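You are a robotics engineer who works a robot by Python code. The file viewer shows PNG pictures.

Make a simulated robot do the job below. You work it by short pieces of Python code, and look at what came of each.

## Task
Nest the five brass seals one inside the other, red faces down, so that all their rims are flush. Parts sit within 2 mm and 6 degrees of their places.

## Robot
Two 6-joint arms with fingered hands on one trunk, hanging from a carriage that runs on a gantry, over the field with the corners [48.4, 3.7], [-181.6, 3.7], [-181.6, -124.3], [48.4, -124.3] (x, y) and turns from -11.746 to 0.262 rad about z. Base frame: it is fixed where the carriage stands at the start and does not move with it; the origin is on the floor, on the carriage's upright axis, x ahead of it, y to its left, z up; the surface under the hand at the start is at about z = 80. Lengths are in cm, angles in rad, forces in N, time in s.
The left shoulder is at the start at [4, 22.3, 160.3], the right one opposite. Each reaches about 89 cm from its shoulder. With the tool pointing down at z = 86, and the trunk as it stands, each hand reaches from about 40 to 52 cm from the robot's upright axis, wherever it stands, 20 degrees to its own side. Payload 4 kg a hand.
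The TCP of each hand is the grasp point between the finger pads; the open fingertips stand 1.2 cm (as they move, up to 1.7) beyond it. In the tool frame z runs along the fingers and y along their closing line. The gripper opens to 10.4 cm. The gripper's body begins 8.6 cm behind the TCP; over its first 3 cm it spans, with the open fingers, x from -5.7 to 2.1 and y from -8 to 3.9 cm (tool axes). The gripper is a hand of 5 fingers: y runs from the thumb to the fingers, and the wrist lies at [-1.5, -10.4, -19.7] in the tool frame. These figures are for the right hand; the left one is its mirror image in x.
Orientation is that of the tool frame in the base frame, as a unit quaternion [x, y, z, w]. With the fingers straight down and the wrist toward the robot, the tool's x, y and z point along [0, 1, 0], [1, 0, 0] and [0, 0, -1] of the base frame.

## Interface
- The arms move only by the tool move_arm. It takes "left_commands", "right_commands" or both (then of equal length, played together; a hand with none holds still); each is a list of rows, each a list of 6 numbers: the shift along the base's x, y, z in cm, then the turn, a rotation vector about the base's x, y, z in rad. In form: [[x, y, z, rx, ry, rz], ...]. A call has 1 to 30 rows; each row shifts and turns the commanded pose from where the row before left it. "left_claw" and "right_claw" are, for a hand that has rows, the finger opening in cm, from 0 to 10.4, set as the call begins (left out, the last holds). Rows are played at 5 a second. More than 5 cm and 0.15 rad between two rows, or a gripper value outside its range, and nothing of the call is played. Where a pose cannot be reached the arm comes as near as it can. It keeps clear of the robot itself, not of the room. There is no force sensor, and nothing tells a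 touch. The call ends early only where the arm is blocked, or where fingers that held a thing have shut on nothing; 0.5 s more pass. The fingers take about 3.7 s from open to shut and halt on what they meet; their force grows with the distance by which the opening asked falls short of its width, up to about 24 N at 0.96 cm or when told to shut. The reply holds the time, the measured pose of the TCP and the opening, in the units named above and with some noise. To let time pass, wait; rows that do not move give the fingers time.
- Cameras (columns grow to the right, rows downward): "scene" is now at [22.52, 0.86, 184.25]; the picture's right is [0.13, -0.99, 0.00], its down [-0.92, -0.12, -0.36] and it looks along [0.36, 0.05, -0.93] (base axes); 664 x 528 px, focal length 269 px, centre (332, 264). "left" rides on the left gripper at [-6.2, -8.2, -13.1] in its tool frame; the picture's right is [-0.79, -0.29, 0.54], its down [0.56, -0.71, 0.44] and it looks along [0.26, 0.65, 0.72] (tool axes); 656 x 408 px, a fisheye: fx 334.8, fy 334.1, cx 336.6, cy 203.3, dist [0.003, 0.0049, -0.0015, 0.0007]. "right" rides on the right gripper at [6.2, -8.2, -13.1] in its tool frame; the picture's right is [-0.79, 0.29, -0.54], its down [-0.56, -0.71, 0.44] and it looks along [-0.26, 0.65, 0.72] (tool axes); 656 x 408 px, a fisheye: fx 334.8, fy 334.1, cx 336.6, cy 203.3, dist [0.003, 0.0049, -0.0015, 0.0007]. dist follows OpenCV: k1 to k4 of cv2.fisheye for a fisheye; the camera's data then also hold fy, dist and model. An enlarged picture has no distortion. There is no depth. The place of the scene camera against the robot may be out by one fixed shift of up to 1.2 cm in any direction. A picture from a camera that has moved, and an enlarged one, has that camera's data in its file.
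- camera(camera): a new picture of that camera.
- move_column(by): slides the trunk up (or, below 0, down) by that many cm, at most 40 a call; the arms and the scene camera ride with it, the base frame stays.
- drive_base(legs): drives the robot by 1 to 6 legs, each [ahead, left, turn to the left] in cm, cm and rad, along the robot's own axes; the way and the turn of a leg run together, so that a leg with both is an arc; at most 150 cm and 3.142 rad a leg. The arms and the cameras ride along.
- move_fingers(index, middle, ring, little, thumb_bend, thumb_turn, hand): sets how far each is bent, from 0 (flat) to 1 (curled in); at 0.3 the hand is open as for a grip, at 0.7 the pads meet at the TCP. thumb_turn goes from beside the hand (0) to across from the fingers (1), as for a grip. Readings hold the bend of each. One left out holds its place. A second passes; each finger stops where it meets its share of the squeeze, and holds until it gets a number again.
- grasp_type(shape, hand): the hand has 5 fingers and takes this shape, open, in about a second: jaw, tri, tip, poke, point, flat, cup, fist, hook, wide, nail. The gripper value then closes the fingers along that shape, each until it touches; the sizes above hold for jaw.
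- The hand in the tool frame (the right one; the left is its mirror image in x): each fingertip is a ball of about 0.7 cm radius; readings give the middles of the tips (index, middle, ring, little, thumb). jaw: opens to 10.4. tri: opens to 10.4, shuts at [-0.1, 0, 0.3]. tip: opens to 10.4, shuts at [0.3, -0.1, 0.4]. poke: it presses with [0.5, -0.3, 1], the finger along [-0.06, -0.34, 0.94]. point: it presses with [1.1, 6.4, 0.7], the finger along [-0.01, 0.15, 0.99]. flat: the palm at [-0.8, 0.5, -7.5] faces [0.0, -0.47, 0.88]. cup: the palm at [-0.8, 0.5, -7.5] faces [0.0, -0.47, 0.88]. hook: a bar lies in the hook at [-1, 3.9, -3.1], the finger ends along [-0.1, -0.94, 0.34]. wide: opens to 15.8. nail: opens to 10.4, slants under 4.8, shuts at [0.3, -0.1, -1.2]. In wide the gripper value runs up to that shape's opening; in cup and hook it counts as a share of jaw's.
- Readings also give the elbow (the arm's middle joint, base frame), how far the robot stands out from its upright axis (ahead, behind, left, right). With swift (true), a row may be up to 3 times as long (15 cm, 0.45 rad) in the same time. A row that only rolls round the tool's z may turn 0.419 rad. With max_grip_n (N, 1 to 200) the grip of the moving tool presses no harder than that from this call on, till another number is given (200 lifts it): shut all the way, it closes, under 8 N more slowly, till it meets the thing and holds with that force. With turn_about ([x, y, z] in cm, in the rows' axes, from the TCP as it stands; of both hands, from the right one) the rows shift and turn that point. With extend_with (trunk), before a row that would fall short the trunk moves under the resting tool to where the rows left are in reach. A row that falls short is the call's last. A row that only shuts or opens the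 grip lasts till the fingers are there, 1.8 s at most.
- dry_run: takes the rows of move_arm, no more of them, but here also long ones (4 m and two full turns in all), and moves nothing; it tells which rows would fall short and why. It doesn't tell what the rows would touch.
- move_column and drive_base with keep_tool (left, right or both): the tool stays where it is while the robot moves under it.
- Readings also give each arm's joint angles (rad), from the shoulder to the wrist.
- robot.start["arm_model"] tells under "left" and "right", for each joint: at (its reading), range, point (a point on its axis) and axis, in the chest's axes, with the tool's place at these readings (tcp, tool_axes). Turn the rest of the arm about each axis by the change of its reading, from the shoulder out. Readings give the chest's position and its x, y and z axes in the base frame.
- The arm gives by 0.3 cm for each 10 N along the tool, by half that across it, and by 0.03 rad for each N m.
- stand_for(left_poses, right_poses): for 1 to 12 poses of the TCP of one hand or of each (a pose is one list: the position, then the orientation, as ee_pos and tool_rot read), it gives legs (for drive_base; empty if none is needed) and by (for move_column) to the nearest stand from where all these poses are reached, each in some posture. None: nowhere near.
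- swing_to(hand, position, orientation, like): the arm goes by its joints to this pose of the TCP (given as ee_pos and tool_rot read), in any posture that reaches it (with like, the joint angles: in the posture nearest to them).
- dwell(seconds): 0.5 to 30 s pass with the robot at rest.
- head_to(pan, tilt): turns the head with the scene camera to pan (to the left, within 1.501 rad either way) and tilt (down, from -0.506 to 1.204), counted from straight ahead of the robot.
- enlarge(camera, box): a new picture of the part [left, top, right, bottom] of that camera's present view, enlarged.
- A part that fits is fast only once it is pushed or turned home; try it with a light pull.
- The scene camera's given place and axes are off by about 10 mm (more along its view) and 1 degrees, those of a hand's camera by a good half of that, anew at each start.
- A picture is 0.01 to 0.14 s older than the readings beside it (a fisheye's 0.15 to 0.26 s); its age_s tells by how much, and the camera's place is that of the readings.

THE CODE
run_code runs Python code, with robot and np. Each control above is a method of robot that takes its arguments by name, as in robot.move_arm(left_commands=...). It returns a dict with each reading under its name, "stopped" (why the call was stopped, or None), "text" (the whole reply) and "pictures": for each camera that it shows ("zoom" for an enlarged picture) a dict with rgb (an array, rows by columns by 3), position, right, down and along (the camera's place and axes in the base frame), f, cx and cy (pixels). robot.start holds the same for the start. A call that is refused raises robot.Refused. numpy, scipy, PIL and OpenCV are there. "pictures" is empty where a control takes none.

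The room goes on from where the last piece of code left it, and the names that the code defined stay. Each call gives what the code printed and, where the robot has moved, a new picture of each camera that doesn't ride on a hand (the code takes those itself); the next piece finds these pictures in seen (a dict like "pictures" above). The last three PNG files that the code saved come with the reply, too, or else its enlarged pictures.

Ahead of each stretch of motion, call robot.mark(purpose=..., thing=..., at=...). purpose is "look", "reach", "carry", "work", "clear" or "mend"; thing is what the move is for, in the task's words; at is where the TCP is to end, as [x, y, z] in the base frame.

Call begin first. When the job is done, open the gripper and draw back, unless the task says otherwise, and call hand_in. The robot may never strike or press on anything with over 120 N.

Request:
begin()

```text
The code runs in /workdir/runs/start0.
time: 0.0
left_ee_pos: [49.49, 30.18, 113.85]
left_tool_rot: [0.707, 0.707, 0.0, 0.0]
left_grip_width: 10.36
left_shape: jaw
left_bend: [0.3, 0.3, 0.3, 0.3, 0.3, 0.98]
left_fingertips: [[-1.1, 5.73, 0.37], [1.0, 5.92, 0.41], [3.1, 5.93, -0.03], [5.55, 5.51, -1.77], [0.03, -5.91, 0.21]]
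left_joint angles: [0.049, 0.112, 0.0, 1.852, 0.098, -1.253, 0.033]
left_elbow: [8.85, 26.02, 126.1]
right_ee_pos: [61.21, -11.48, 101.04]
right_tool_rot: [0.707, 0.707, 0.0, 0.0]
right_grip_width: 10.37
right_shape: jaw
right_bend: [0.3, 0.3, 0.3, 0.3, 0.3, 0.98]
right_fingertips: [[1.08, 5.83, 0.31], [-0.97, 5.86, 0.44], [-3.09, 5.93, -0.05], [-5.51, 5.44, -1.86], [0.09, -5.96, 0.23]]
right_joint angles: [0.456, -0.264, 0.0, 0.782, -0.447, -0.634, 0.318]
right_elbow: [21.58, -13.3, 131.89]
trunk travel left (down, up): [-77.6, 2.4]
robot x, y, heading: [0.02, -0.13, 0.004]
stands out: [68.8, 9.4, 36.5, 29.1]
chest position: [0.04, -0.09, 160.28]
chest axes: [[1.0, 0.0, 0.0], [0.0, 1.0, 0.0], [0.0, 0.0, 1.0]]
head pan, tilt: [0.131, 1.201]
at 0 s; pictures: scene
```

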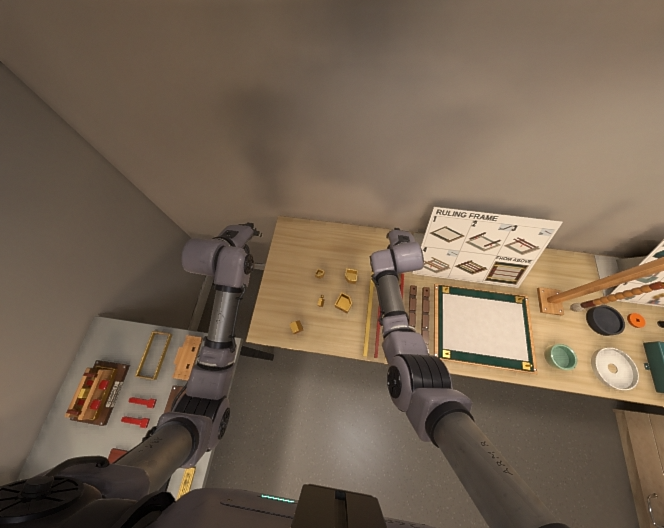

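```python
from PIL import Image
import cv2
def save(p,name):
    Image.fromarray(p['rgb']).save(name)
r=robot.enlarge(camera='scene',box=[275,250,385,345])
p=r['pictures']['zoom']
print({k:v for k,v in p.items() if k!='rgb'},p['rgb'].shape)
Z0=p
print(robot.start['arm_model'])
print(robot.start.keys())
```

```text
{'position': array([ 22.52,   0.86, 184.25]), 'right': array([ 0.1303, -0.9915,  0.    ]), 'down': array([-0.9241, -0.1214, -0.3624]), 'along': array([ 0.3593,  0.0472, -0.932 ]), 'f': 1494.6, 'cx': 343.1, 'cy': 77.8, 'age_s': 0.096} (528, 664, 3)
{'left': {'at': [0.048, 0.11135, 0.0, 1.85232, 0.09704, -1.25315, 0.03246], 'range': [[-1.15192, 2.96706], [-0.40143, 2.56563], [0.0, 0.0], [0.03491, 2.51327], [-2.86234, 2.86234], [-2.00713, 2.00713], [-3.00197, 3.00197]], 'point': [[4.0, 15.23, 0.0], [4.0, 22.3, 0.0], [4.49, 23.45, -10.25], [8.67, 26.13, -34.01], [19.0, 26.14, -33.68], [39.03, 31.75, -26.79], [42.35, 31.75, -31.18]], 'axis': [[0.0, -1.0, 0.0], [0.9988, 0.0, 0.048], [0.0, 0.0, 0.0], [0.0053, -0.9938, -0.1111], [-0.9462, 0.0309, -0.322], [-0.026, -0.9995, -0.0195], [-0.6018, 0.0001, 0.7986]], 'slides': [False, False, False, False, False, False, False], 'tcp': [49.48, 30.25, -46.52], 'tool_axes': [[0.0, 1.0, -0.0001], [1.0, 0.0, 0.0], [0.0, -0.0001, -1.0]]}, 'right': {'at': [0.45623, -0.26389, 0.0, 0.78173, -0.44628, -0.63425, 0.31713], 'range': [[-1.15192, 2.96706], [-0.40143, 2.56563], [0.0, 0.0], [0.03491, 2.51327], [-2.86234, 2.86234], [-2.00713, 2.00713], [-3.00197, 3.00197]], 'point': [[4.0, -15.24, 0.0], [4.0, -22.3, 0.0], [8.39, -19.61, -8.95], [21.35, -13.32, -28.49], [29.57, -10.93, -34.29], [50.75, -12.99, -39.52], [54.06, -12.99, -43.91]], 'axis': [[0.0, -1.0, 0.0], [-0.8977, 0.0, -0.4406], [0.0, 0.0, 0.0], [0.115, -0.9654, -0.2342], [0.9343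, 0.1852, -0.3047], [0.2494, -0.9501, 0.1872], [0.6016, 0.0005, -0.7988]], 'slides': [False, False, False, False, False, False, False], 'tcp': [61.19, -11.48, -59.25], 'tool_axes': [[-0.0003, 1.0, 0.0004], [1.0, 0.0003, -0.0002], [-0.0002, 0.0004, -1.0]]}}
dict_keys(['stopped', 'text', 'time', 'left_ee_pos', 'left_tool_rot', 'left_grip_width', 'left_shape', 'left_bend', 'left_fingertips', 'left_joint angles', 'left_elbow', 'right_ee_pos', 'right_tool_rot', 'right_grip_width', 'right_shape', 'right_bend', 'right_fingertips', 'right_joint angles', 'right_elbow', 'trunk travel left (down, up)', 'robot x, y, heading', 'stands out', 'chest position', 'chest axes', 'head pan, tilt', 'pictures', 'arm_model'])
at 0 s; pictures: 002_zoom.png
```

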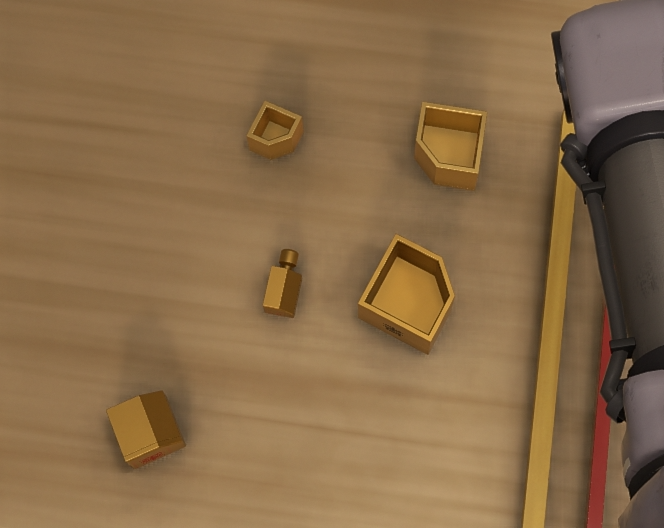

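```python
r=robot.camera(camera='right'); save(r['pictures']['right'],'r.png'); R0=r['pictures']['right']
r=robot.camera(camera='left'); save(r['pictures']['left'],'l.png'); L0=r['pictures']['left']
for p in (R0,L0): print({k:v for k,v in p.items() if k!='rgb'})
r=robot.enlarge(camera='scene',box=[308,262,368,317])
Z1=r['pictures']['zoom']; save(Z1,'z1.png')
```

```text
{'position': array([ 53.08,  -5.34, 114.01]), 'right': array([ 0.2895, -0.7883,  0.5429]), 'down': array([-0.7068, -0.5585, -0.4341]), 'along': array([ 0.6454, -0.2581, -0.7189]), 'f': 334.8, 'cx': 336.6, 'cy': 203.3, 'fy': 334.1, 'dist': array([ 0.003 ,  0.0049, -0.0015,  0.0007]), 'model': 'fisheye', 'age_s': 0.17}
{'position': array([ 41.29,  24.16, 126.87]), 'right': array([-0.2878, -0.7886, -0.5434]), 'down': array([-0.7053,  0.5584, -0.4368]), 'along': array([ 0.6479,  0.2576, -0.7169]), 'f': 334.8, 'cx': 336.6, 'cy': 203.3, 'fy': 334.1, 'dist': array([ 0.003 ,  0.0049, -0.0015,  0.0007]), 'model': 'fisheye', 'age_s': 0.24}
at 0 s; pictures: r.png, l.png, z1.png
```

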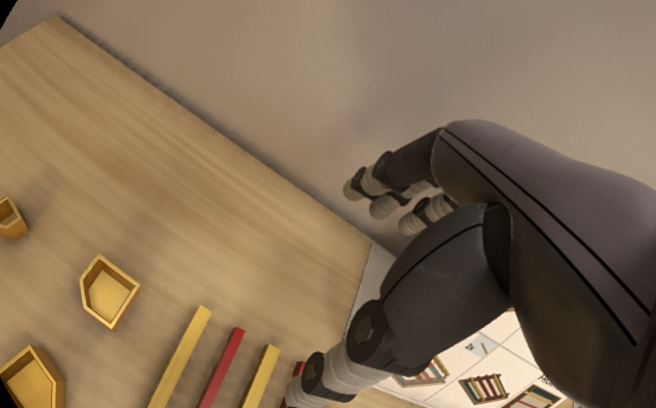

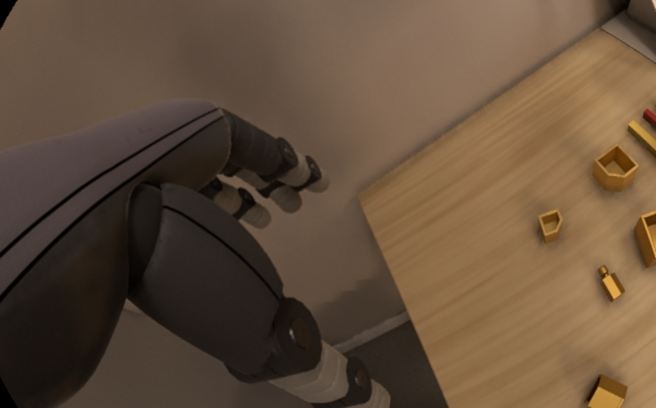

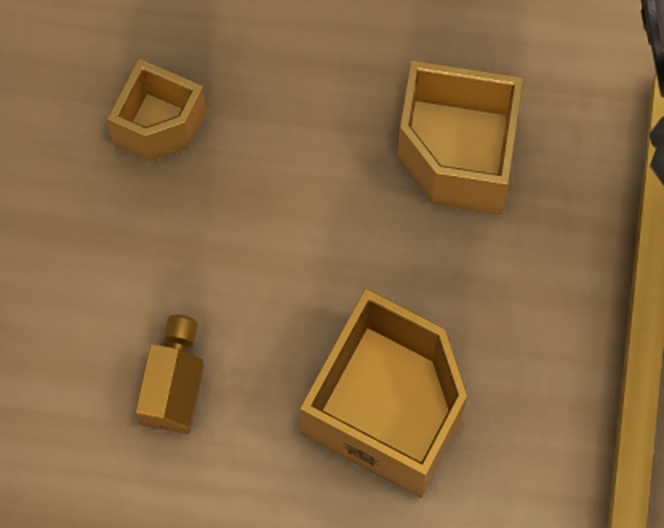

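```python
ZZ={}
def zoom(cam,box,name=None):
    r=robot.enlarge(camera=cam,box=box); p=r['pictures']['zoom']
    if name: save(p,name+'.png'); ZZ[name]=p
    return p
zoom('scene',[328,290,358,314],'sA')
zoom('scene',[336,263,366,287],'sB')
zoom('scene',[282,315,312,339],'sC')
for k in ZZ: print({a:v for a,v in ZZ[k].items() if a!='rgb'})
```

```text
{'position': array([ 22.52,   0.86, 184.25]), 'right': array([ 0.1303, -0.9915,  0.    ]), 'down': array([-0.9241, -0.1214, -0.3624]), 'along': array([ 0.3593,  0.0472, -0.932 ]), 'f': 4302.7, 'cx': 156.0, 'cy': -344.0, 'age_s': 0.096}
{'position': array([ 22.52,   0.86, 184.25]), 'right': array([ 0.1303, -0.9915,  0.    ]), 'down': array([-0.9241, -0.1214, -0.3624]), 'along': array([ 0.3593,  0.0472, -0.932 ]), 'f': 4302.7, 'cx': 28.0, 'cy': 88.0, 'age_s': 0.096}
{'position': array([ 22.52,   0.86, 184.25]), 'right': array([ 0.1303, -0.9915,  0.    ]), 'down': array([-0.9241, -0.1214, -0.3624]), 'along': array([ 0.3593,  0.0472, -0.932 ]), 'f': 4302.7, 'cx': 892.0, 'cy': -744.0, 'age_s': 0.096}
at 0 s; pictures: sA.png, sB.png, sC.png
```

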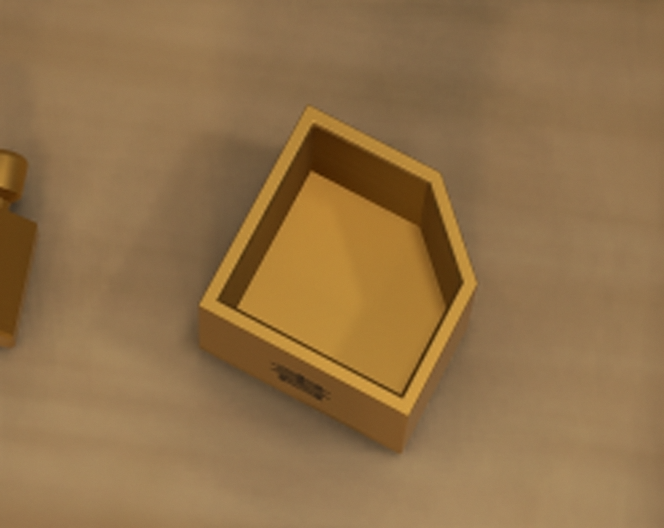

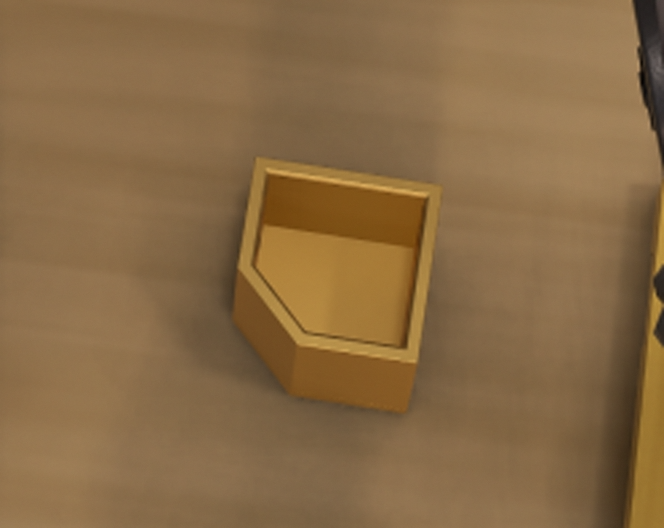

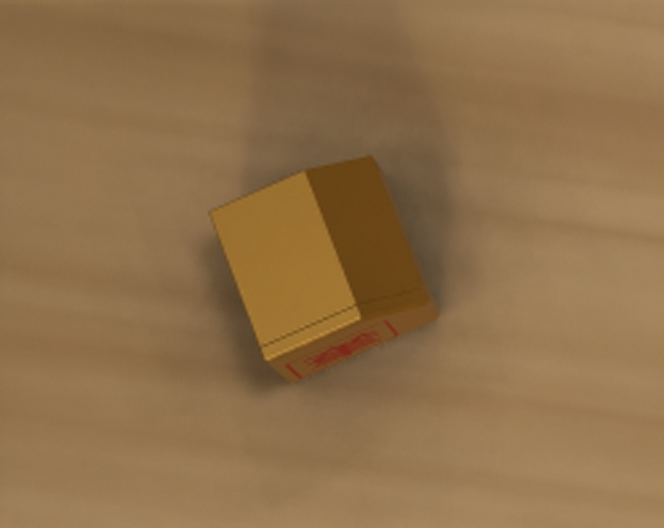

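```python
zoom('scene',[305,261,335,285],'sD')
zoom('scene',[306,289,336,313],'sE')
zoom('left',[526,130,656,310],'l1')
print({a:v for a,v in ZZ['l1'].items() if a!='rgb'})
```

```text
{'position': array([ 41.29,  24.16, 126.87]), 'right': array([-0.2878, -0.7886, -0.5434]), 'down': array([-0.7053,  0.5584, -0.4368]), 'along': array([ 0.6479,  0.2576, -0.7169]), 'f': 781.9, 'cx': -496.2, 'cy': 263.5, 'age_s': 0.24}
at 0 s; pictures: sD.png, sE.png, l1.png
```

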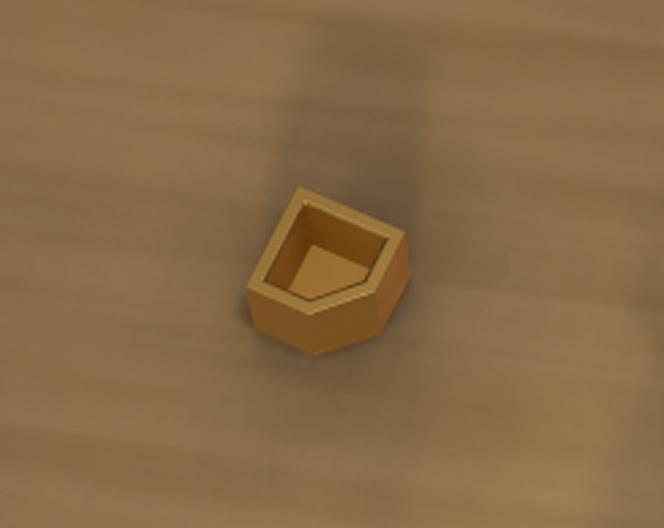

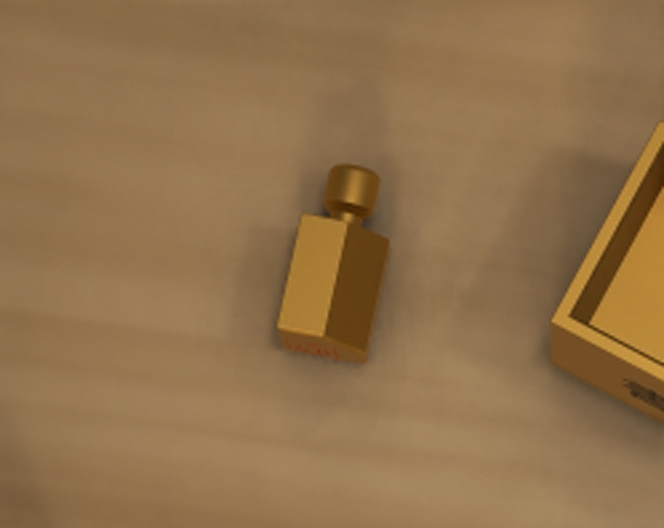

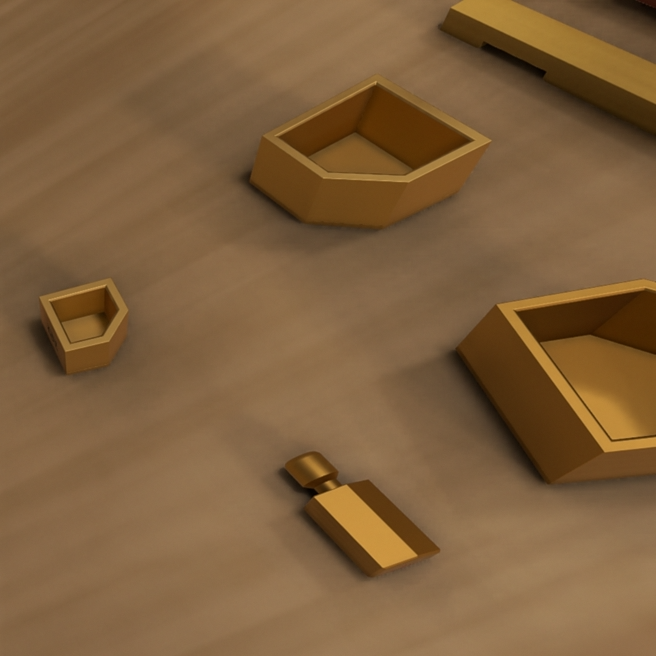

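```python
zoom('left',[583,136,649,202],'lB')
zoom('left',[523,198,579,254],'lD')
zoom('left',[581,253,641,313],'lE')
```

```text
at 0 s; pictures: lB.png, lD.png, lE.png
```

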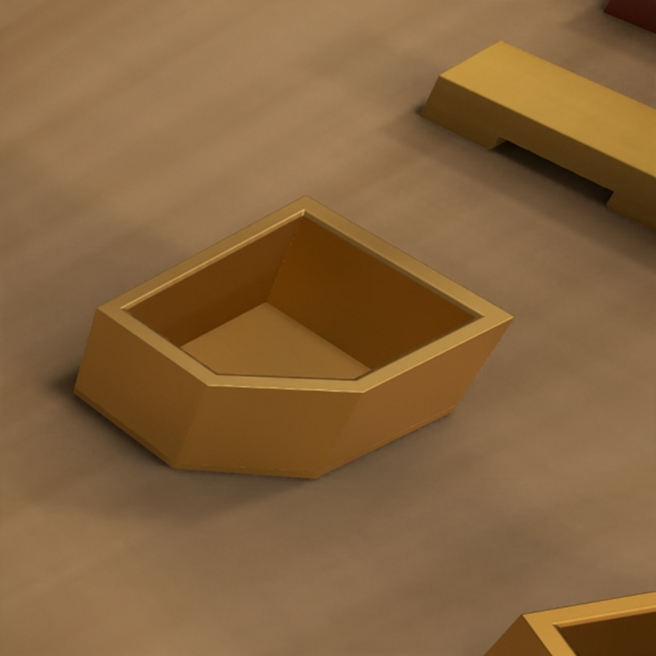

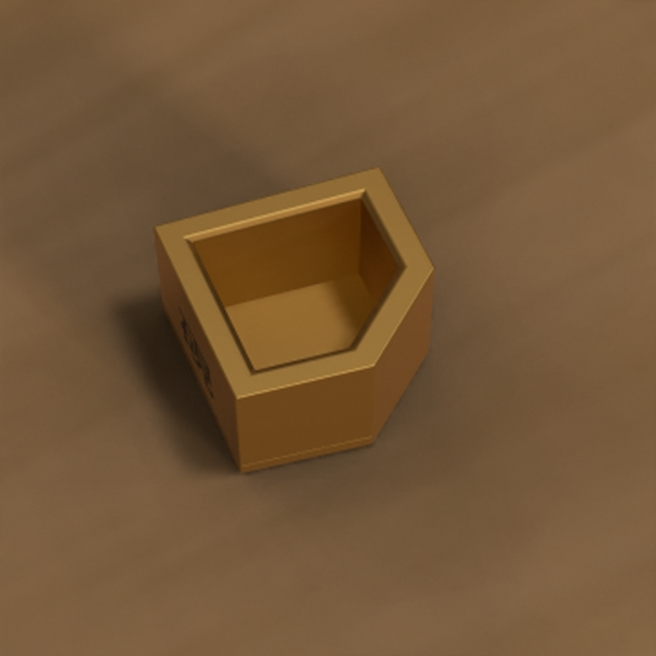

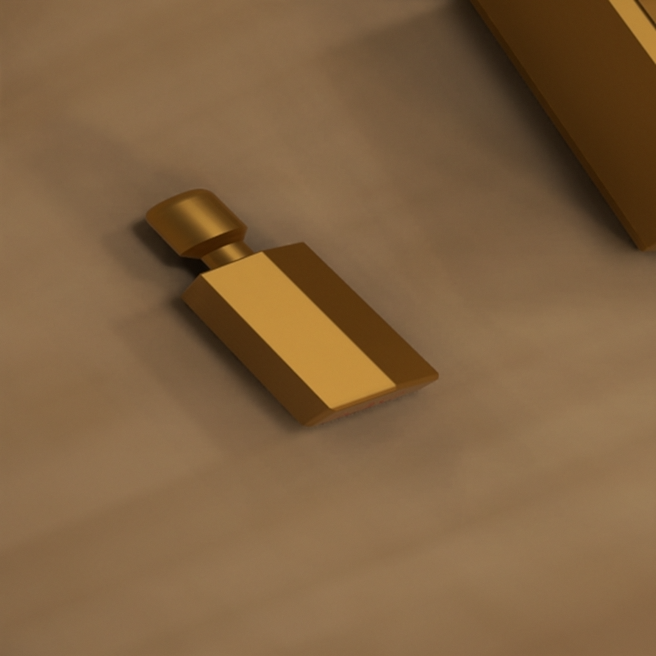

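```python
zoom('left',[575,350,641,408],'lC')
zoom('right',[64,245,158,339],'rB')
zoom('right',[0,330,78,408],'rA')
```

```text
at 0 s; pictures: lC.png, rB.png, rA.png
```

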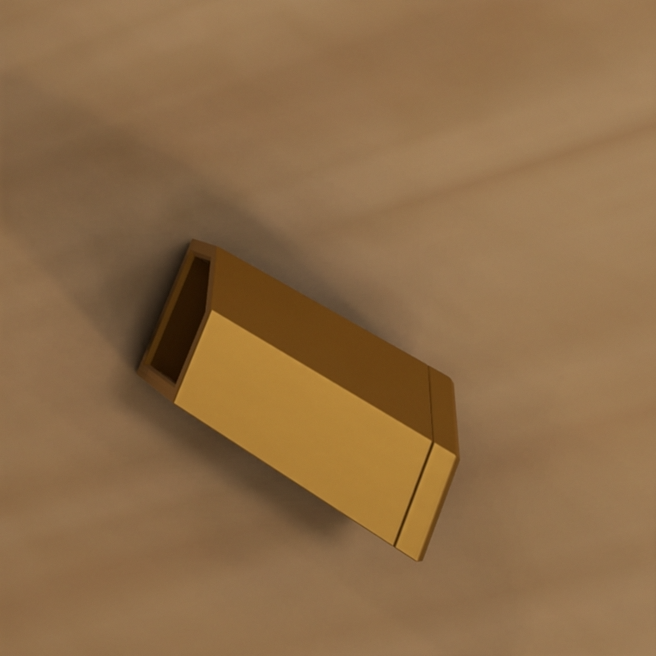

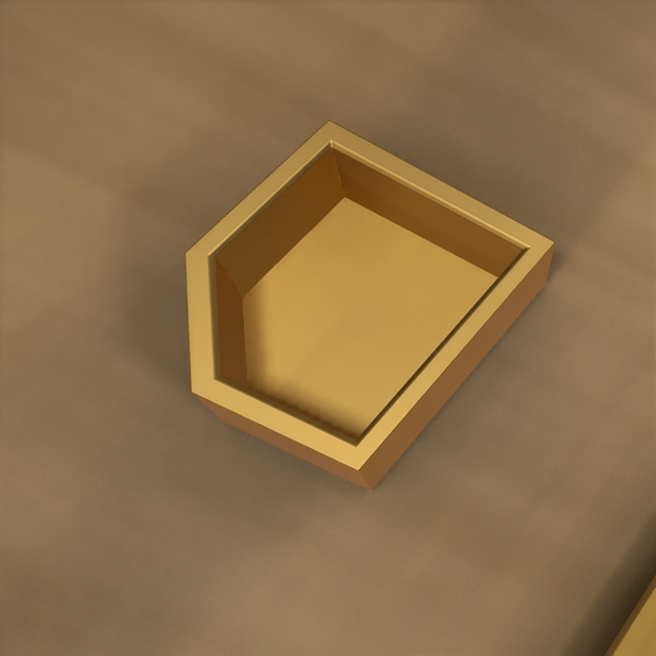

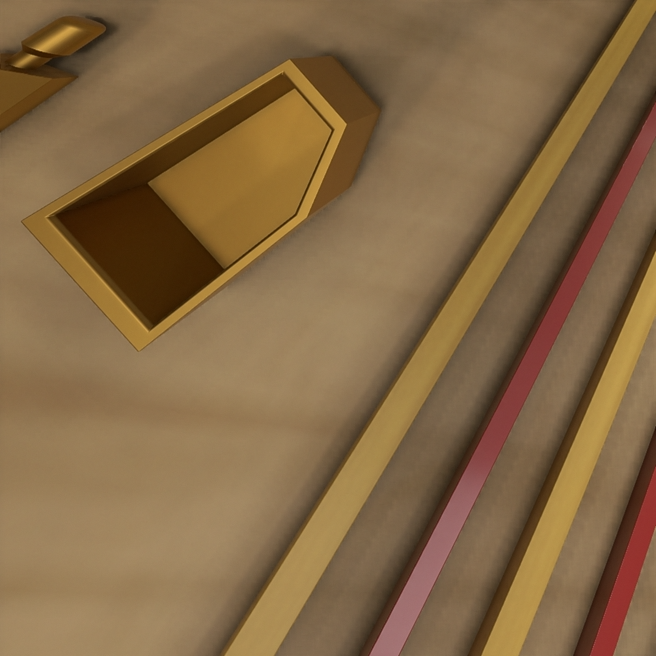

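```python
from scipy.spatial.transform import Rotation as Ro
from scipy.optimize import least_squares
np.set_printoptions(precision=3,suppress=True,linewidth=150)
def verts(a,c,z,b=None):
    b=a if b is None else b
    return np.array([[-a/2,-b/2,z],[a/2,-b/2,z],[a/2,b/2-c,z],[a/2-c,b/2,z],[-a/2,b/2,z]])
def camRT(p,d=None):
    R=np.array([p['right'],p['down'],p['along']]).T
    U,_,V=np.linalg.svd(R); R=U@V
    t=np.array(p['position'],float)
    if d is not None:
        t=t+R@d[:3]; R=R@Ro.from_rotvec(d[3:6]).as_matrix()
    return R,t
def proj(p,X,d=None):
    R,t=camRT(p,d); q=(np.atleast_2d(X)-t)@R
    if p.get('model')=='fisheye':
        r=np.hypot(q[:,0],q[:,1]); th=np.arctan2(r,q[:,2]); k=p['dist']
        td=th*(1+k[0]*th**2+k[1]*th**4+k[2]*th**6+k[3]*th**8)
        return np.c_[p['cx']+p['f']*td*q[:,0]/r,p['cy']+p['fy']*td*q[:,1]/r]
    return np.c_[p['cx']+p['f']*q[:,0]/q[:,2],p['cy']+p['f']*q[:,1]/q[:,2]]
OBS={
'sA':dict(t0=(199,306),t1=(408,417),t2=(477,284),t3=(440,174),t4=(309,105),b0=(199,347),b1=(402,453)),
'sB':dict(t0=(442,185),t1=(256,156),t2=(238,267),t3=(297,345),t4=(417,362),b2=(233,315),b3=(290,394),b4=(407,412)),
'sD':dict(t0=(300,186),t1=(247,288),t2=(311,314),t3=(376,291),t4=(405,232),b1=(253,330),b2=(316,357),b3=(380,334),b4=(411,275)),
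'lB':dict(t0=(305,195),t1=(98,308),t2=(210,386),t3=(364,392),t4=(515,318),b1=(74,390),b2=(174,469),b3=(316,478),b4=(452,412)),
'lD':dict(t0=(155,228),t1=(237,398),t2=(372,364),t3=(434,267),t4=(379,167),b1=(242,472),b2=(373,444),b3=(429,352)),
'rB':dict(t0=(555,241),t1=(330,120),t2=(186,252),t3=(192,391),t4=(358,470),b4=(371,490),b0=(548,279)),
'rA':dict(t0=(22,221),t1=(140,351),t2=(307,217),t3=(346,125),t4=(288,59),b4=(332,55),b3=(381,110),b2=(353,181)),
'sC':dict(t1=(209,212),t2=(305,170),t3=(373,155),b1=(267,360),b2=(360,319),b4=(438,318),b0=(291,383)),
'lC':dict(t1=(174,403),t2=(212,310),t3=(217,246),t4=(192,239),t0=(137,370),b1=(421,562),b2=(459,457),b3=(453,380)),
'sE':dict(t1=(301,215),t2=(349,223),t3=(389,238),b1=(278,328),b2=(325,336),b3=(366,351)),
'lE':dict(t1=(201,275),t2=(263,251),t3=(304,242),t0=(181,297),b0=(305,427),b1=(331,409),b2=(397,388),b3=(439,376)),
}
def Rz(a): return Ro.from_rotvec([0,0,a]).as_matrix()
def Ry(a): return Ro.from_rotvec([0,a,0]).as_matrix()
def Rx(a): return Ro.from_rotvec([a,0,0]).as_matrix()
LY=np.array([[0,0,1],[0,-1,0],[1,0,0]],float).T
def pose(n,s,zt):
    x,y,yaw,a,c,h,b=s
    if n in 'CE': return Rz(yaw)@LY,np.array([x,y,zt+a/2])
    return Rz(yaw),np.array([x,y,zt])
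def res(v):
    zt=v[0]; D={'s':v[1:7],'l':v[7:13],'r':v[13:19]}; S={n:v[19+7*i:26+7*i] for i,n in enumerate('ABCDE')}
    out=[]
    for k,o in OBS.items():
        s=S[k[1]]; R,t=pose(k[1],s,zt)
        for kk,uv in o.items():
            X=verts(s[3],s[4],s[5] if kk[0]=='t' else 0,s[6])[int(kk[1])]
            out+=list((proj(ZZ[k],R@X+t,D[k[0]])[0]-uv)/(1.5 if kk[0]=='t' else 3))
    out+=list(D['s'][:3]/1.0)+list(D['s'][3:]/0.012)
    for c in 'lr': out+=list(D[c][:3]/0.4)+list(D[c][3:]/0.007)
    out.append((zt-80)/1)
    return np.array(out)
v0=np.r_[80,np.zeros(18),[46,-1,-2,5.5,2,3.5,5.5],[58,-2,1.5,4.6,2,3.2,4.6],[34,15,0.5,3.7,1.5,3,3.7],[58,10,2.8,2.8,1,2.8,2.8],[44,8,0,2,.8,2.5,2]]
f=least_squares(res,v0); v=f.x
print(f.cost,len(f.fun)); print(v[0]); print(v[1:19].reshape(3,6)); print(v[19:].reshape(5,7))
sd=np.sqrt(np.diag(np.linalg.inv(f.jac.T@f.jac))); print(sd[0],sd[19:].reshape(5,7))
V0=v.copy()
```

```text
25.33072299666707 189
80.35557419887667
[[-0.759  0.721 -1.706  0.003 -0.017 -0.   ]
 [ 0.485 -0.146  0.656 -0.    -0.002 -0.005]
 [ 0.01  -0.168 -0.448 -0.006 -0.003  0.002]]
[[45.371  1.557 -1.928  5.568  1.974  4.572  5.558]
 [56.674  0.25   1.54   4.695  1.742  4.133  4.726]
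 [32.304 17.348  0.553  4.066  1.489  3.707  3.833]
 [56.14  12.925  2.845  2.981  1.239  3.282  2.988]
 [43.201 10.734 -0.054  2.156  0.96   2.881  2.129]]
0.5119462145125064 [[0.296 0.303 0.005 0.063 0.03  0.117 0.061]
 [0.321 0.311 0.005 0.051 0.022 0.067 0.052]
 [0.325 0.31  0.006 0.12  0.032 0.045 0.047]
 [0.316 0.3   0.006 0.036 0.02  0.07  0.035]
 [0.295 0.295 0.008 0.076 0.032 0.037 0.035]]
at 0 s; pictures: none, as the robot has not moved
```

```python
DC={'s':v[1:7].copy(),'l':v[7:13].copy(),'r':v[13:19].copy()}; S={n:v[19+7*i:26+7*i].copy() for i,n in enumerate('ABCDE')}; ZT=v[0]
def rectify(p,d,R,t,z,half,n=900):
    g=np.linspace(-half,half,n); X,Y=np.meshgrid(g,-g)
    P=np.c_[X.ravel(),Y.ravel(),np.full(n*n,z)]@R.T+t
    uv=proj(p,P,d).astype(np.float32)
    return cv2.remap(p['rgb'],uv[:,0].reshape(n,n),uv[:,1].reshape(n,n),cv2.INTER_CUBIC)
R,t=pose('B',S['B'],ZT); Image.fromarray(rectify(ZZ['rB'],DC['r'],R,t,S['B'][5],2.5,1001)).save('a.png')
R,t=pose('D',S['D'],ZT); Image.fromarray(rectify(ZZ['lD'],DC['l'],R,t,S['D'][5],2.0,801)).save('b.png')
AM=robot.start['arm_model']
def fk(h,q,full=False):
    m=AM[h]; R=np.eye(3); t=np.zeros(3); pts=[]
    for i in range(7):
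        ax=np.array(m['axis'][i],float); p=np.array(m['point'][i],float)
        pts.append(R@p+t)
        if np.linalg.norm(ax)<0.5: continue
        Ri=Ro.from_rotvec(ax/np.linalg.norm(ax)*(q[i]-m['at'][i])).as_matrix()
        t=R@(p-Ri@p)+t; R=R@Ri
    Rt=R@np.array(m['tool_axes']).T; P=R@np.array(m['tcp'])+t
    return (Rt,P,np.array(pts)) if full else (Rt,P)
for h in ('left','right'):
    print(fk(h,np.zeros(7),True))
```

```text
(array([[-0.   ,  0.799, -0.602],
       [ 1.   ,  0.   ,  0.   ],
       [ 0.   , -0.602, -0.799]]), array([  0.486,  27.071, -87.334]), array([[  4.   ,  15.23 ,   0.   ],
       [  4.   ,  22.3  ,   0.   ],
       [  3.998,  22.303, -10.326],
       [  7.033,  22.307, -34.409],
       [  4.002,  22.3  , -44.29 ],
       [  4.012,  28.565, -65.287],
       [  4.022,  28.567, -70.791]]))
(array([[-0.   ,  0.799, -0.602],
       [ 1.   ,  0.   ,  0.   ],
       [ 0.   , -0.602, -0.799]]), array([  0.468, -27.052, -87.344]), array([[  4.   , -15.24 ,   0.   ],
       [  4.   , -22.3  ,   0.   ],
       [  3.998, -22.303, -10.325],
       [  7.024, -22.296, -34.412],
       [  4.004, -22.292, -44.302],
       [  3.999, -28.551, -65.302],
       [  4.001, -28.554, -70.8  ]]))
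at 0 s; pictures: a.png, b.png
```

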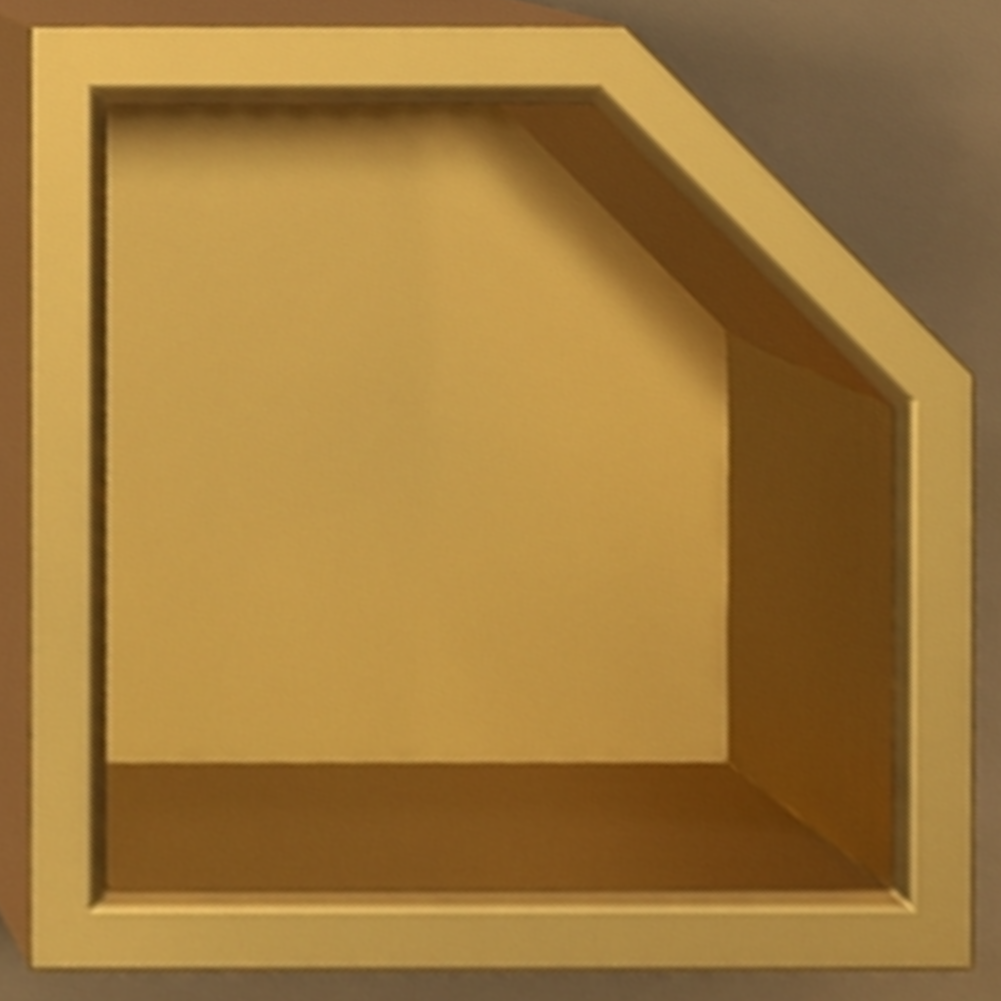

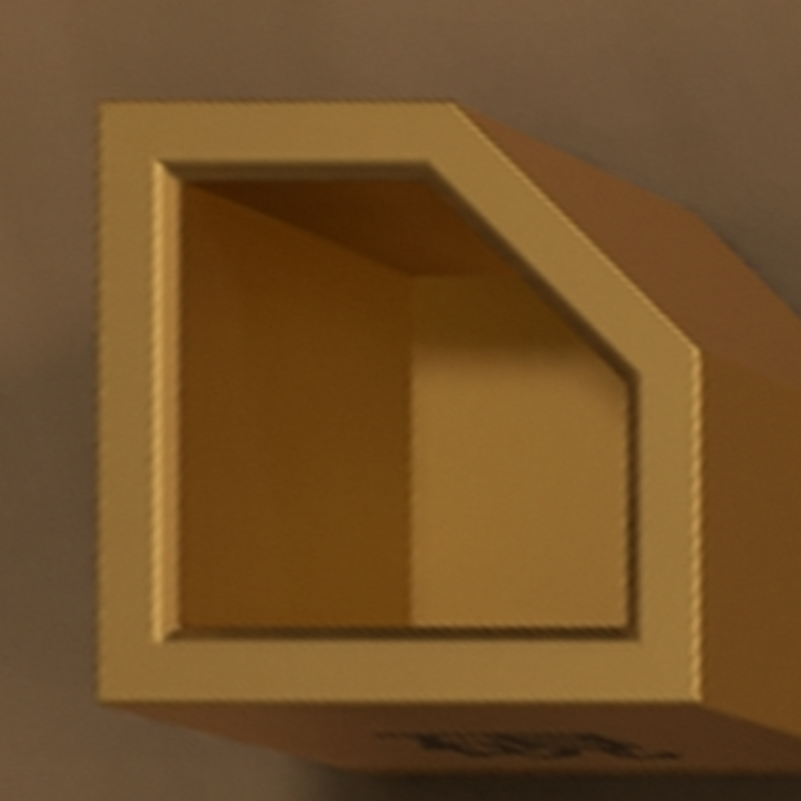

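```python
IDX=[0,1,3,4,5,6]
def _prep(h):
    m=AM[h]; ax=np.array(m['axis'],float); n=np.linalg.norm(ax,axis=1); n[n<.5]=1
    return ax/n[:,None],np.array(m['point'],float),np.array(m['at']),np.array(m['tool_axes']).T,np.array(m['tcp']),np.array(m['range'])
PM={h:_prep(h) for h in ('left','right')}
def skew(a): return np.array([[0,-a[2],a[1]],[a[2],0,-a[0]],[-a[1],a[0],0]])
def rod(a,th):
    K=skew(a); return np.eye(3)+np.sin(th)*K+(1-np.cos(th))*K@K
def fkj(h,q):
    ax,pt,at,RT,TC,_=PM[h]; R=np.eye(3); t=np.zeros(3); A=[];P=[]
    for i in IDX:
        A.append(R@ax[i]); P.append(R@pt[i]+t)
        Ri=rod(ax[i],q[i]-at[i]); t=R@(pt[i]-Ri@pt[i])+t; R=R@Ri
    p=R@TC+t; A=np.array(A);P=np.array(P)
    return R@RT,p,np.r_[np.cross(A,p-P).T,A.T*20],P
def rv(R): return Ro.from_matrix(R).as_rotvec()
def RV(w): return Ro.from_rotvec(w).as_matrix()
def ik(h,R,p,q0,it=30):
    q=np.array(q0,float)
    for _ in range(it):
        Rc,pc,J,P=fkj(h,q); e=np.r_[p-pc,20*rv(R@Rc.T)]
        if np.linalg.norm(e)<0.01: break
        dq=J.T@np.linalg.solve(J@J.T+0.3*np.eye(6),e); s=np.abs(dq).max()
        q[IDX]+=dq*min(1,0.4/s)
    return q,np.linalg.norm(e),np.linalg.svd(J)[1][-1],P
def Rdown(hd): return Rz(hd)@np.array([[0,1,0],[1,0,0],[0,0,-1.]]).T
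def toch(st,R,p): 
    B=Rz(st[2]); return B.T@R,B.T@(p-np.array([st[0],st[1],st[3]]))
d2r=np.pi/180
def keyposes(phi=30*d2r):
    K=[]
    cA=np.r_[S['A'][:2],ZT+7.5]
    K.append((-92,0,np.r_[S['B'][:2],ZT+4])); K.append((69.5,0,cA))
    R,t=pose('C',S['C'],ZT); K.append((-58,phi,R@[0,0,3]+t)); K.append((-20.5,phi-np.pi/2,cA))
    K.append((-17,0,np.r_[S['D'][:2],ZT+3])); K.append((69.5,0,cA))
    R,t=pose('E',S['E'],ZT); K.append((-93,phi,R@[0,0,2.4]+t)); K.append((-20.5,phi-np.pi/2,cA))
    return K
def Rht(hd,tl): return Rdown(hd*d2r)@Ry(-tl)
print(Rht(-90,0.5))
def evalst(st,K,verbose=False,h='left'):
    q=np.array(robot.start[h+'_joint angles']); rg=PM[h][5]
    prev=(st[2]/d2r,0,Rz(st[2])@PM[h][4]+[st[0],st[1],st[3]]); mm=9; ms=99
    for k in K:
        for s in np.linspace(0,1,6)[1:]:
            R=Rht(prev[0]*(1-s)+k[0]*s,prev[1]*(1-s)+k[1]*s); p=prev[2]*(1-s)+k[2]*s+[0,0,8*(s<1)]
            q,e,sv,P=ik(h,*toch(st,R,p),q)
            if e>0.1: return -9,0
            mm=min(mm,np.minimum(q-rg[:,0],rg[:,1]-q)[IDX].min()); ms=min(ms,sv)
        if verbose: print(k[0],round(k[1],2),q,round(sv,1),'elbow',Rz(st[2])@P[2]+[st[0],st[1],st[3]],'wrist',Rz(st[2])@P[4]+[st[0],st[1],st[3]])
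        prev=k
    return mm,ms
K=keyposes(); out=[]
import time; t0=time.time()
for x in (-5,0,5,10,15):
  for y in (0,-10,-20,-30):
    for hd in (-0.3,0,0.25):
      for z in (130,137,144,150):
        out.append((*evalst((x,y,hd,z),K),x,y,hd,z))
out=np.array(out); print(time.time()-t0)
o=out[np.argsort(-np.minimum(out[:,0]*20,out[:,1]))]; print(o[:25])
```

```text
[[ 0.878  0.    -0.479]
 [ 0.    -1.    -0.   ]
 [-0.479  0.    -0.878]]
5.1481850147247314
[[  0.078   0.955  15.    -20.     -0.3   150.   ]
 [  0.008   2.456  -5.    -10.     -0.3   137.   ]
 [ -0.044   2.431  10.    -10.     -0.3   150.   ]
 [ -0.067   3.529   5.    -10.     -0.3   144.   ]
 [ -0.075   2.199  10.    -20.      0.    144.   ]
 [ -0.094   1.439  15.    -30.      0.25  137.   ]
 [ -0.135   2.344  15.    -10.     -0.3   150.   ]
 [ -0.165   3.834   5.    -20.      0.    137.   ]
 [ -0.169   2.462  10.    -10.     -0.3   144.   ]
 [ -0.2     3.457   0.    -20.      0.    130.   ]
 [ -0.206   2.584   0.      0.     -0.3   144.   ]
 [ -0.217   2.709  10.    -30.      0.25  130.   ]
 [ -0.255   3.203  10.      0.     -0.3   150.   ]
 [ -0.265   3.79   -5.      0.     -0.3   137.   ]
 [ -0.3     0.697  15.    -10.     -0.3   144.   ]
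 [ -0.306   2.959   5.      0.     -0.3   144.   ]
 [ -0.427   4.168   0.      0.     -0.3   137.   ]
 [ -0.438   4.454  -5.      0.     -0.3   130.   ]
 [ -0.45    2.09   10.      0.     -0.3   144.   ]
 [ -0.455   2.296  10.    -10.      0.    144.   ]
 [ -0.627   2.121   5.      0.     -0.3   137.   ]
 [ -0.633   1.54    5.    -20.      0.25  130.   ]
 [ -0.657   1.357  15.    -20.      0.25  137.   ]
 [ -0.677   1.129   0.      0.      0.    137.   ]
 [ -0.684   4.473   0.    -10.      0.    130.   ]]
at 0 s; pictures: none, as the robot has not moved
```

```python
for st in [(15,-20,-.3,150),(-5,-10,-.3,137),(5,-20,0,137)]:
    print(st); print(evalst(st,K,True))
def ray(p,uv,d=None):
    R,t=camRT(p,d); x=(uv[0]-p['cx'])/p['f']; y=(uv[1]-p['cy'])/p.get('fy',p['f'])
    if p.get('model')=='fisheye':
        td=np.hypot(x,y); th=td; k=p['dist']
        for _ in range(8): th=td/(1+k[0]*th**2+k[1]*th**4+k[2]*th**6+k[3]*th**8)
        return t,R@np.array([np.sin(th)*x/td,np.sin(th)*y/td,np.cos(th)])
    r=R@np.array([x,y,1]); return t,r/np.linalg.norm(r)
def onz(p,uv,z,d=None):
    t,r=ray(p,uv,d); return t+r*(z-t[2])/r[2]
S0=robot.start['pictures']['scene']
for uv in [(278,216),(247,341),(595,255),(420,277),(520,286),(371,272),(366,356)]: print(uv,onz(S0,uv,ZT,DC['s']))
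```

```text
(15, -20, -0.3, 150)
-92 0 [-0.082  0.361  0.     1.411  1.037 -1.263 -1.548] 8.8 elbow [ 29.387  11.634 117.676] wrist [ 58.525  10.634 104.094]
69.5 0 [-0.463 -0.225  0.     1.635 -0.914 -1.212  1.764] 8.9 elbow [ 11.44   -3.57  118.626] wrist [ 40.302  -7.695 107.592]
-58 0.52 [-0.399  0.625  0.     0.59  -1.202  1.277  1.165] 4.6 elbow [ 23.672  21.727 123.105] wrist [38.795 33.701 98.725]
-20.5 -1.05 [-0.568 -0.147  0.     1.307 -2.001 -0.793  1.107] 7.1 elbow [  8.881  -0.038 119.671] wrist [ 29.865 -10.086  99.027]
-17 0 [-0.434  0.432  0.     1.504  0.487 -0.431 -0.06 ] 4.9 elbow [ 19.739  16.954 120.375] wrist [ 46.582  17.413 103.089]
69.5 0 [-0.463 -0.225  0.     1.635 -0.914 -1.212  1.764] 8.9 elbow [ 11.44   -3.57  118.626] wrist [ 40.302  -7.695 107.592]
-93 0.52 [ 0.059  0.45   0.     0.881  1.138 -1.588 -1.647] 4.5 elbow [ 34.485  13.004 119.261] wrist [57.285 20.444 97.787]
-20.5 -1.05 [-0.568 -0.147  0.     1.307 -2.    -0.793  1.107] 7.1 elbow [  8.88   -0.037 119.671] wrist [ 29.866 -10.084  99.029]
(np.float64(0.07837919175139318), np.float64(0.95468532004629))
(-5, -10, -0.3, 137)
-92 0 [ 0.557  0.213  0.     1.028  0.819 -1.497 -1.431] 6.6 elbow [ 26.998  11.053 110.05 ] wrist [ 58.524  10.635 104.092]
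69.5 0 [ 0.144 -0.296  0.     1.483 -0.939 -1.599  1.509] 11.3 elbow [  9.832  -1.749 104.864] wrist [ 40.301  -7.697 107.591]
-58 0.52 [-0.248  0.822  0.     1.533  1.677 -1.208 -0.842] 7.1 elbow [ 10.18   35.038 113.557] wrist [38.783 33.695 98.732]
-20.5 -1.05 [-0.131 -0.336  0.     1.418 -1.608 -0.807  0.327] 6.7 elbow [  0.869  -0.355 104.4  ] wrist [ 29.857 -10.087  99.02 ]
-17 0 [ 0.104  0.331  0.     1.498  0.344 -0.961 -0.025] 9.1 elbow [ 14.821  18.907 104.946] wrist [ 46.584  17.412 103.086]
69.5 0 [ 0.144 -0.296  0.     1.483 -0.939 -1.599  1.509] 11.3 elbow [  9.832  -1.749 104.864] wrist [ 40.301  -7.697 107.591]
-93 0.52 [ 0.622  0.346  0.     0.638  0.934 -1.795 -1.447] 2.5 elbow [ 29.234  14.96  112.459] wrist [57.284 20.449 97.782]
-20.5 -1.05 [-0.131 -0.336  0.     1.418 -1.608 -0.807  0.327] 6.7 elbow [  0.873  -0.353 104.399] wrist [ 29.862 -10.085  99.021]
(np.float64(0.007926010743038503), np.float64(2.4563464257434187))
(5, -20, 0, 137)
-92 0 [ 0.47   0.069  0.     1.2    0.711 -1.687 -1.558] 8.5 elbow [ 27.26    4.676 107.775] wrist [ 58.525  10.634 104.092]
69.5 0 [-0.076 -0.461  0.     1.681 -1.062 -1.349  1.226] 9.5 elbow [  9.674 -13.014 106.045] wrist [ 40.301  -7.699 107.589]
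-58 0.52 [-0.069  0.708  0.     1.432  1.52  -1.536 -1.013] 7.3 elbow [ 10.236  24.694 110.73 ] wrist [38.783 33.693 98.734]
-20.5 -1.05 [-0.39  -0.394  0.     1.616 -1.731 -0.448  0.288] 4.0 elbow [ -0.281 -10.894 106.456] wrist [ 29.86  -10.087  99.018]
-17 0 [ 0.103  0.242  0.     1.571  0.446 -1.058 -0.34 ] 9.4 elbow [ 15.435  10.56  104.083] wrist [ 46.584  17.409 103.087]
69.5 0 [-0.076 -0.461  0.     1.681 -1.062 -1.349  1.226] 9.5 elbow [  9.674 -13.014 106.046] wrist [ 40.301  -7.699 107.589]
-93 0.52 [ 0.575  0.224  0.     0.768  0.761 -1.941 -1.561] 3.8 elbow [ 29.78    9.955 110.49 ] wrist [57.283 20.447 97.784]
-20.5 -1.05 [-0.39  -0.394  0.     1.616 -1.73  -0.448  0.287] 4.0 elbow [ -0.28  -10.895 106.456] wrist [ 29.861 -10.085  99.02 ]
(np.float64(-0.1649490320135097), np.float64(3.833544895285858))
(278, 216) [81.751 36.219 80.356]
(247, 341) [26.452 36.448 80.356]
(595, 255) [ 80.172 -99.956  80.356]
(420, 277) [ 60.818 -27.854  80.356]
(520, 286) [ 62.236 -67.631  80.356]
(371, 272) [60.362 -7.785 80.356]
(366, 356) [27.208 -8.737 80.356]
at 0 s; pictures: none, as the robot has not moved
```

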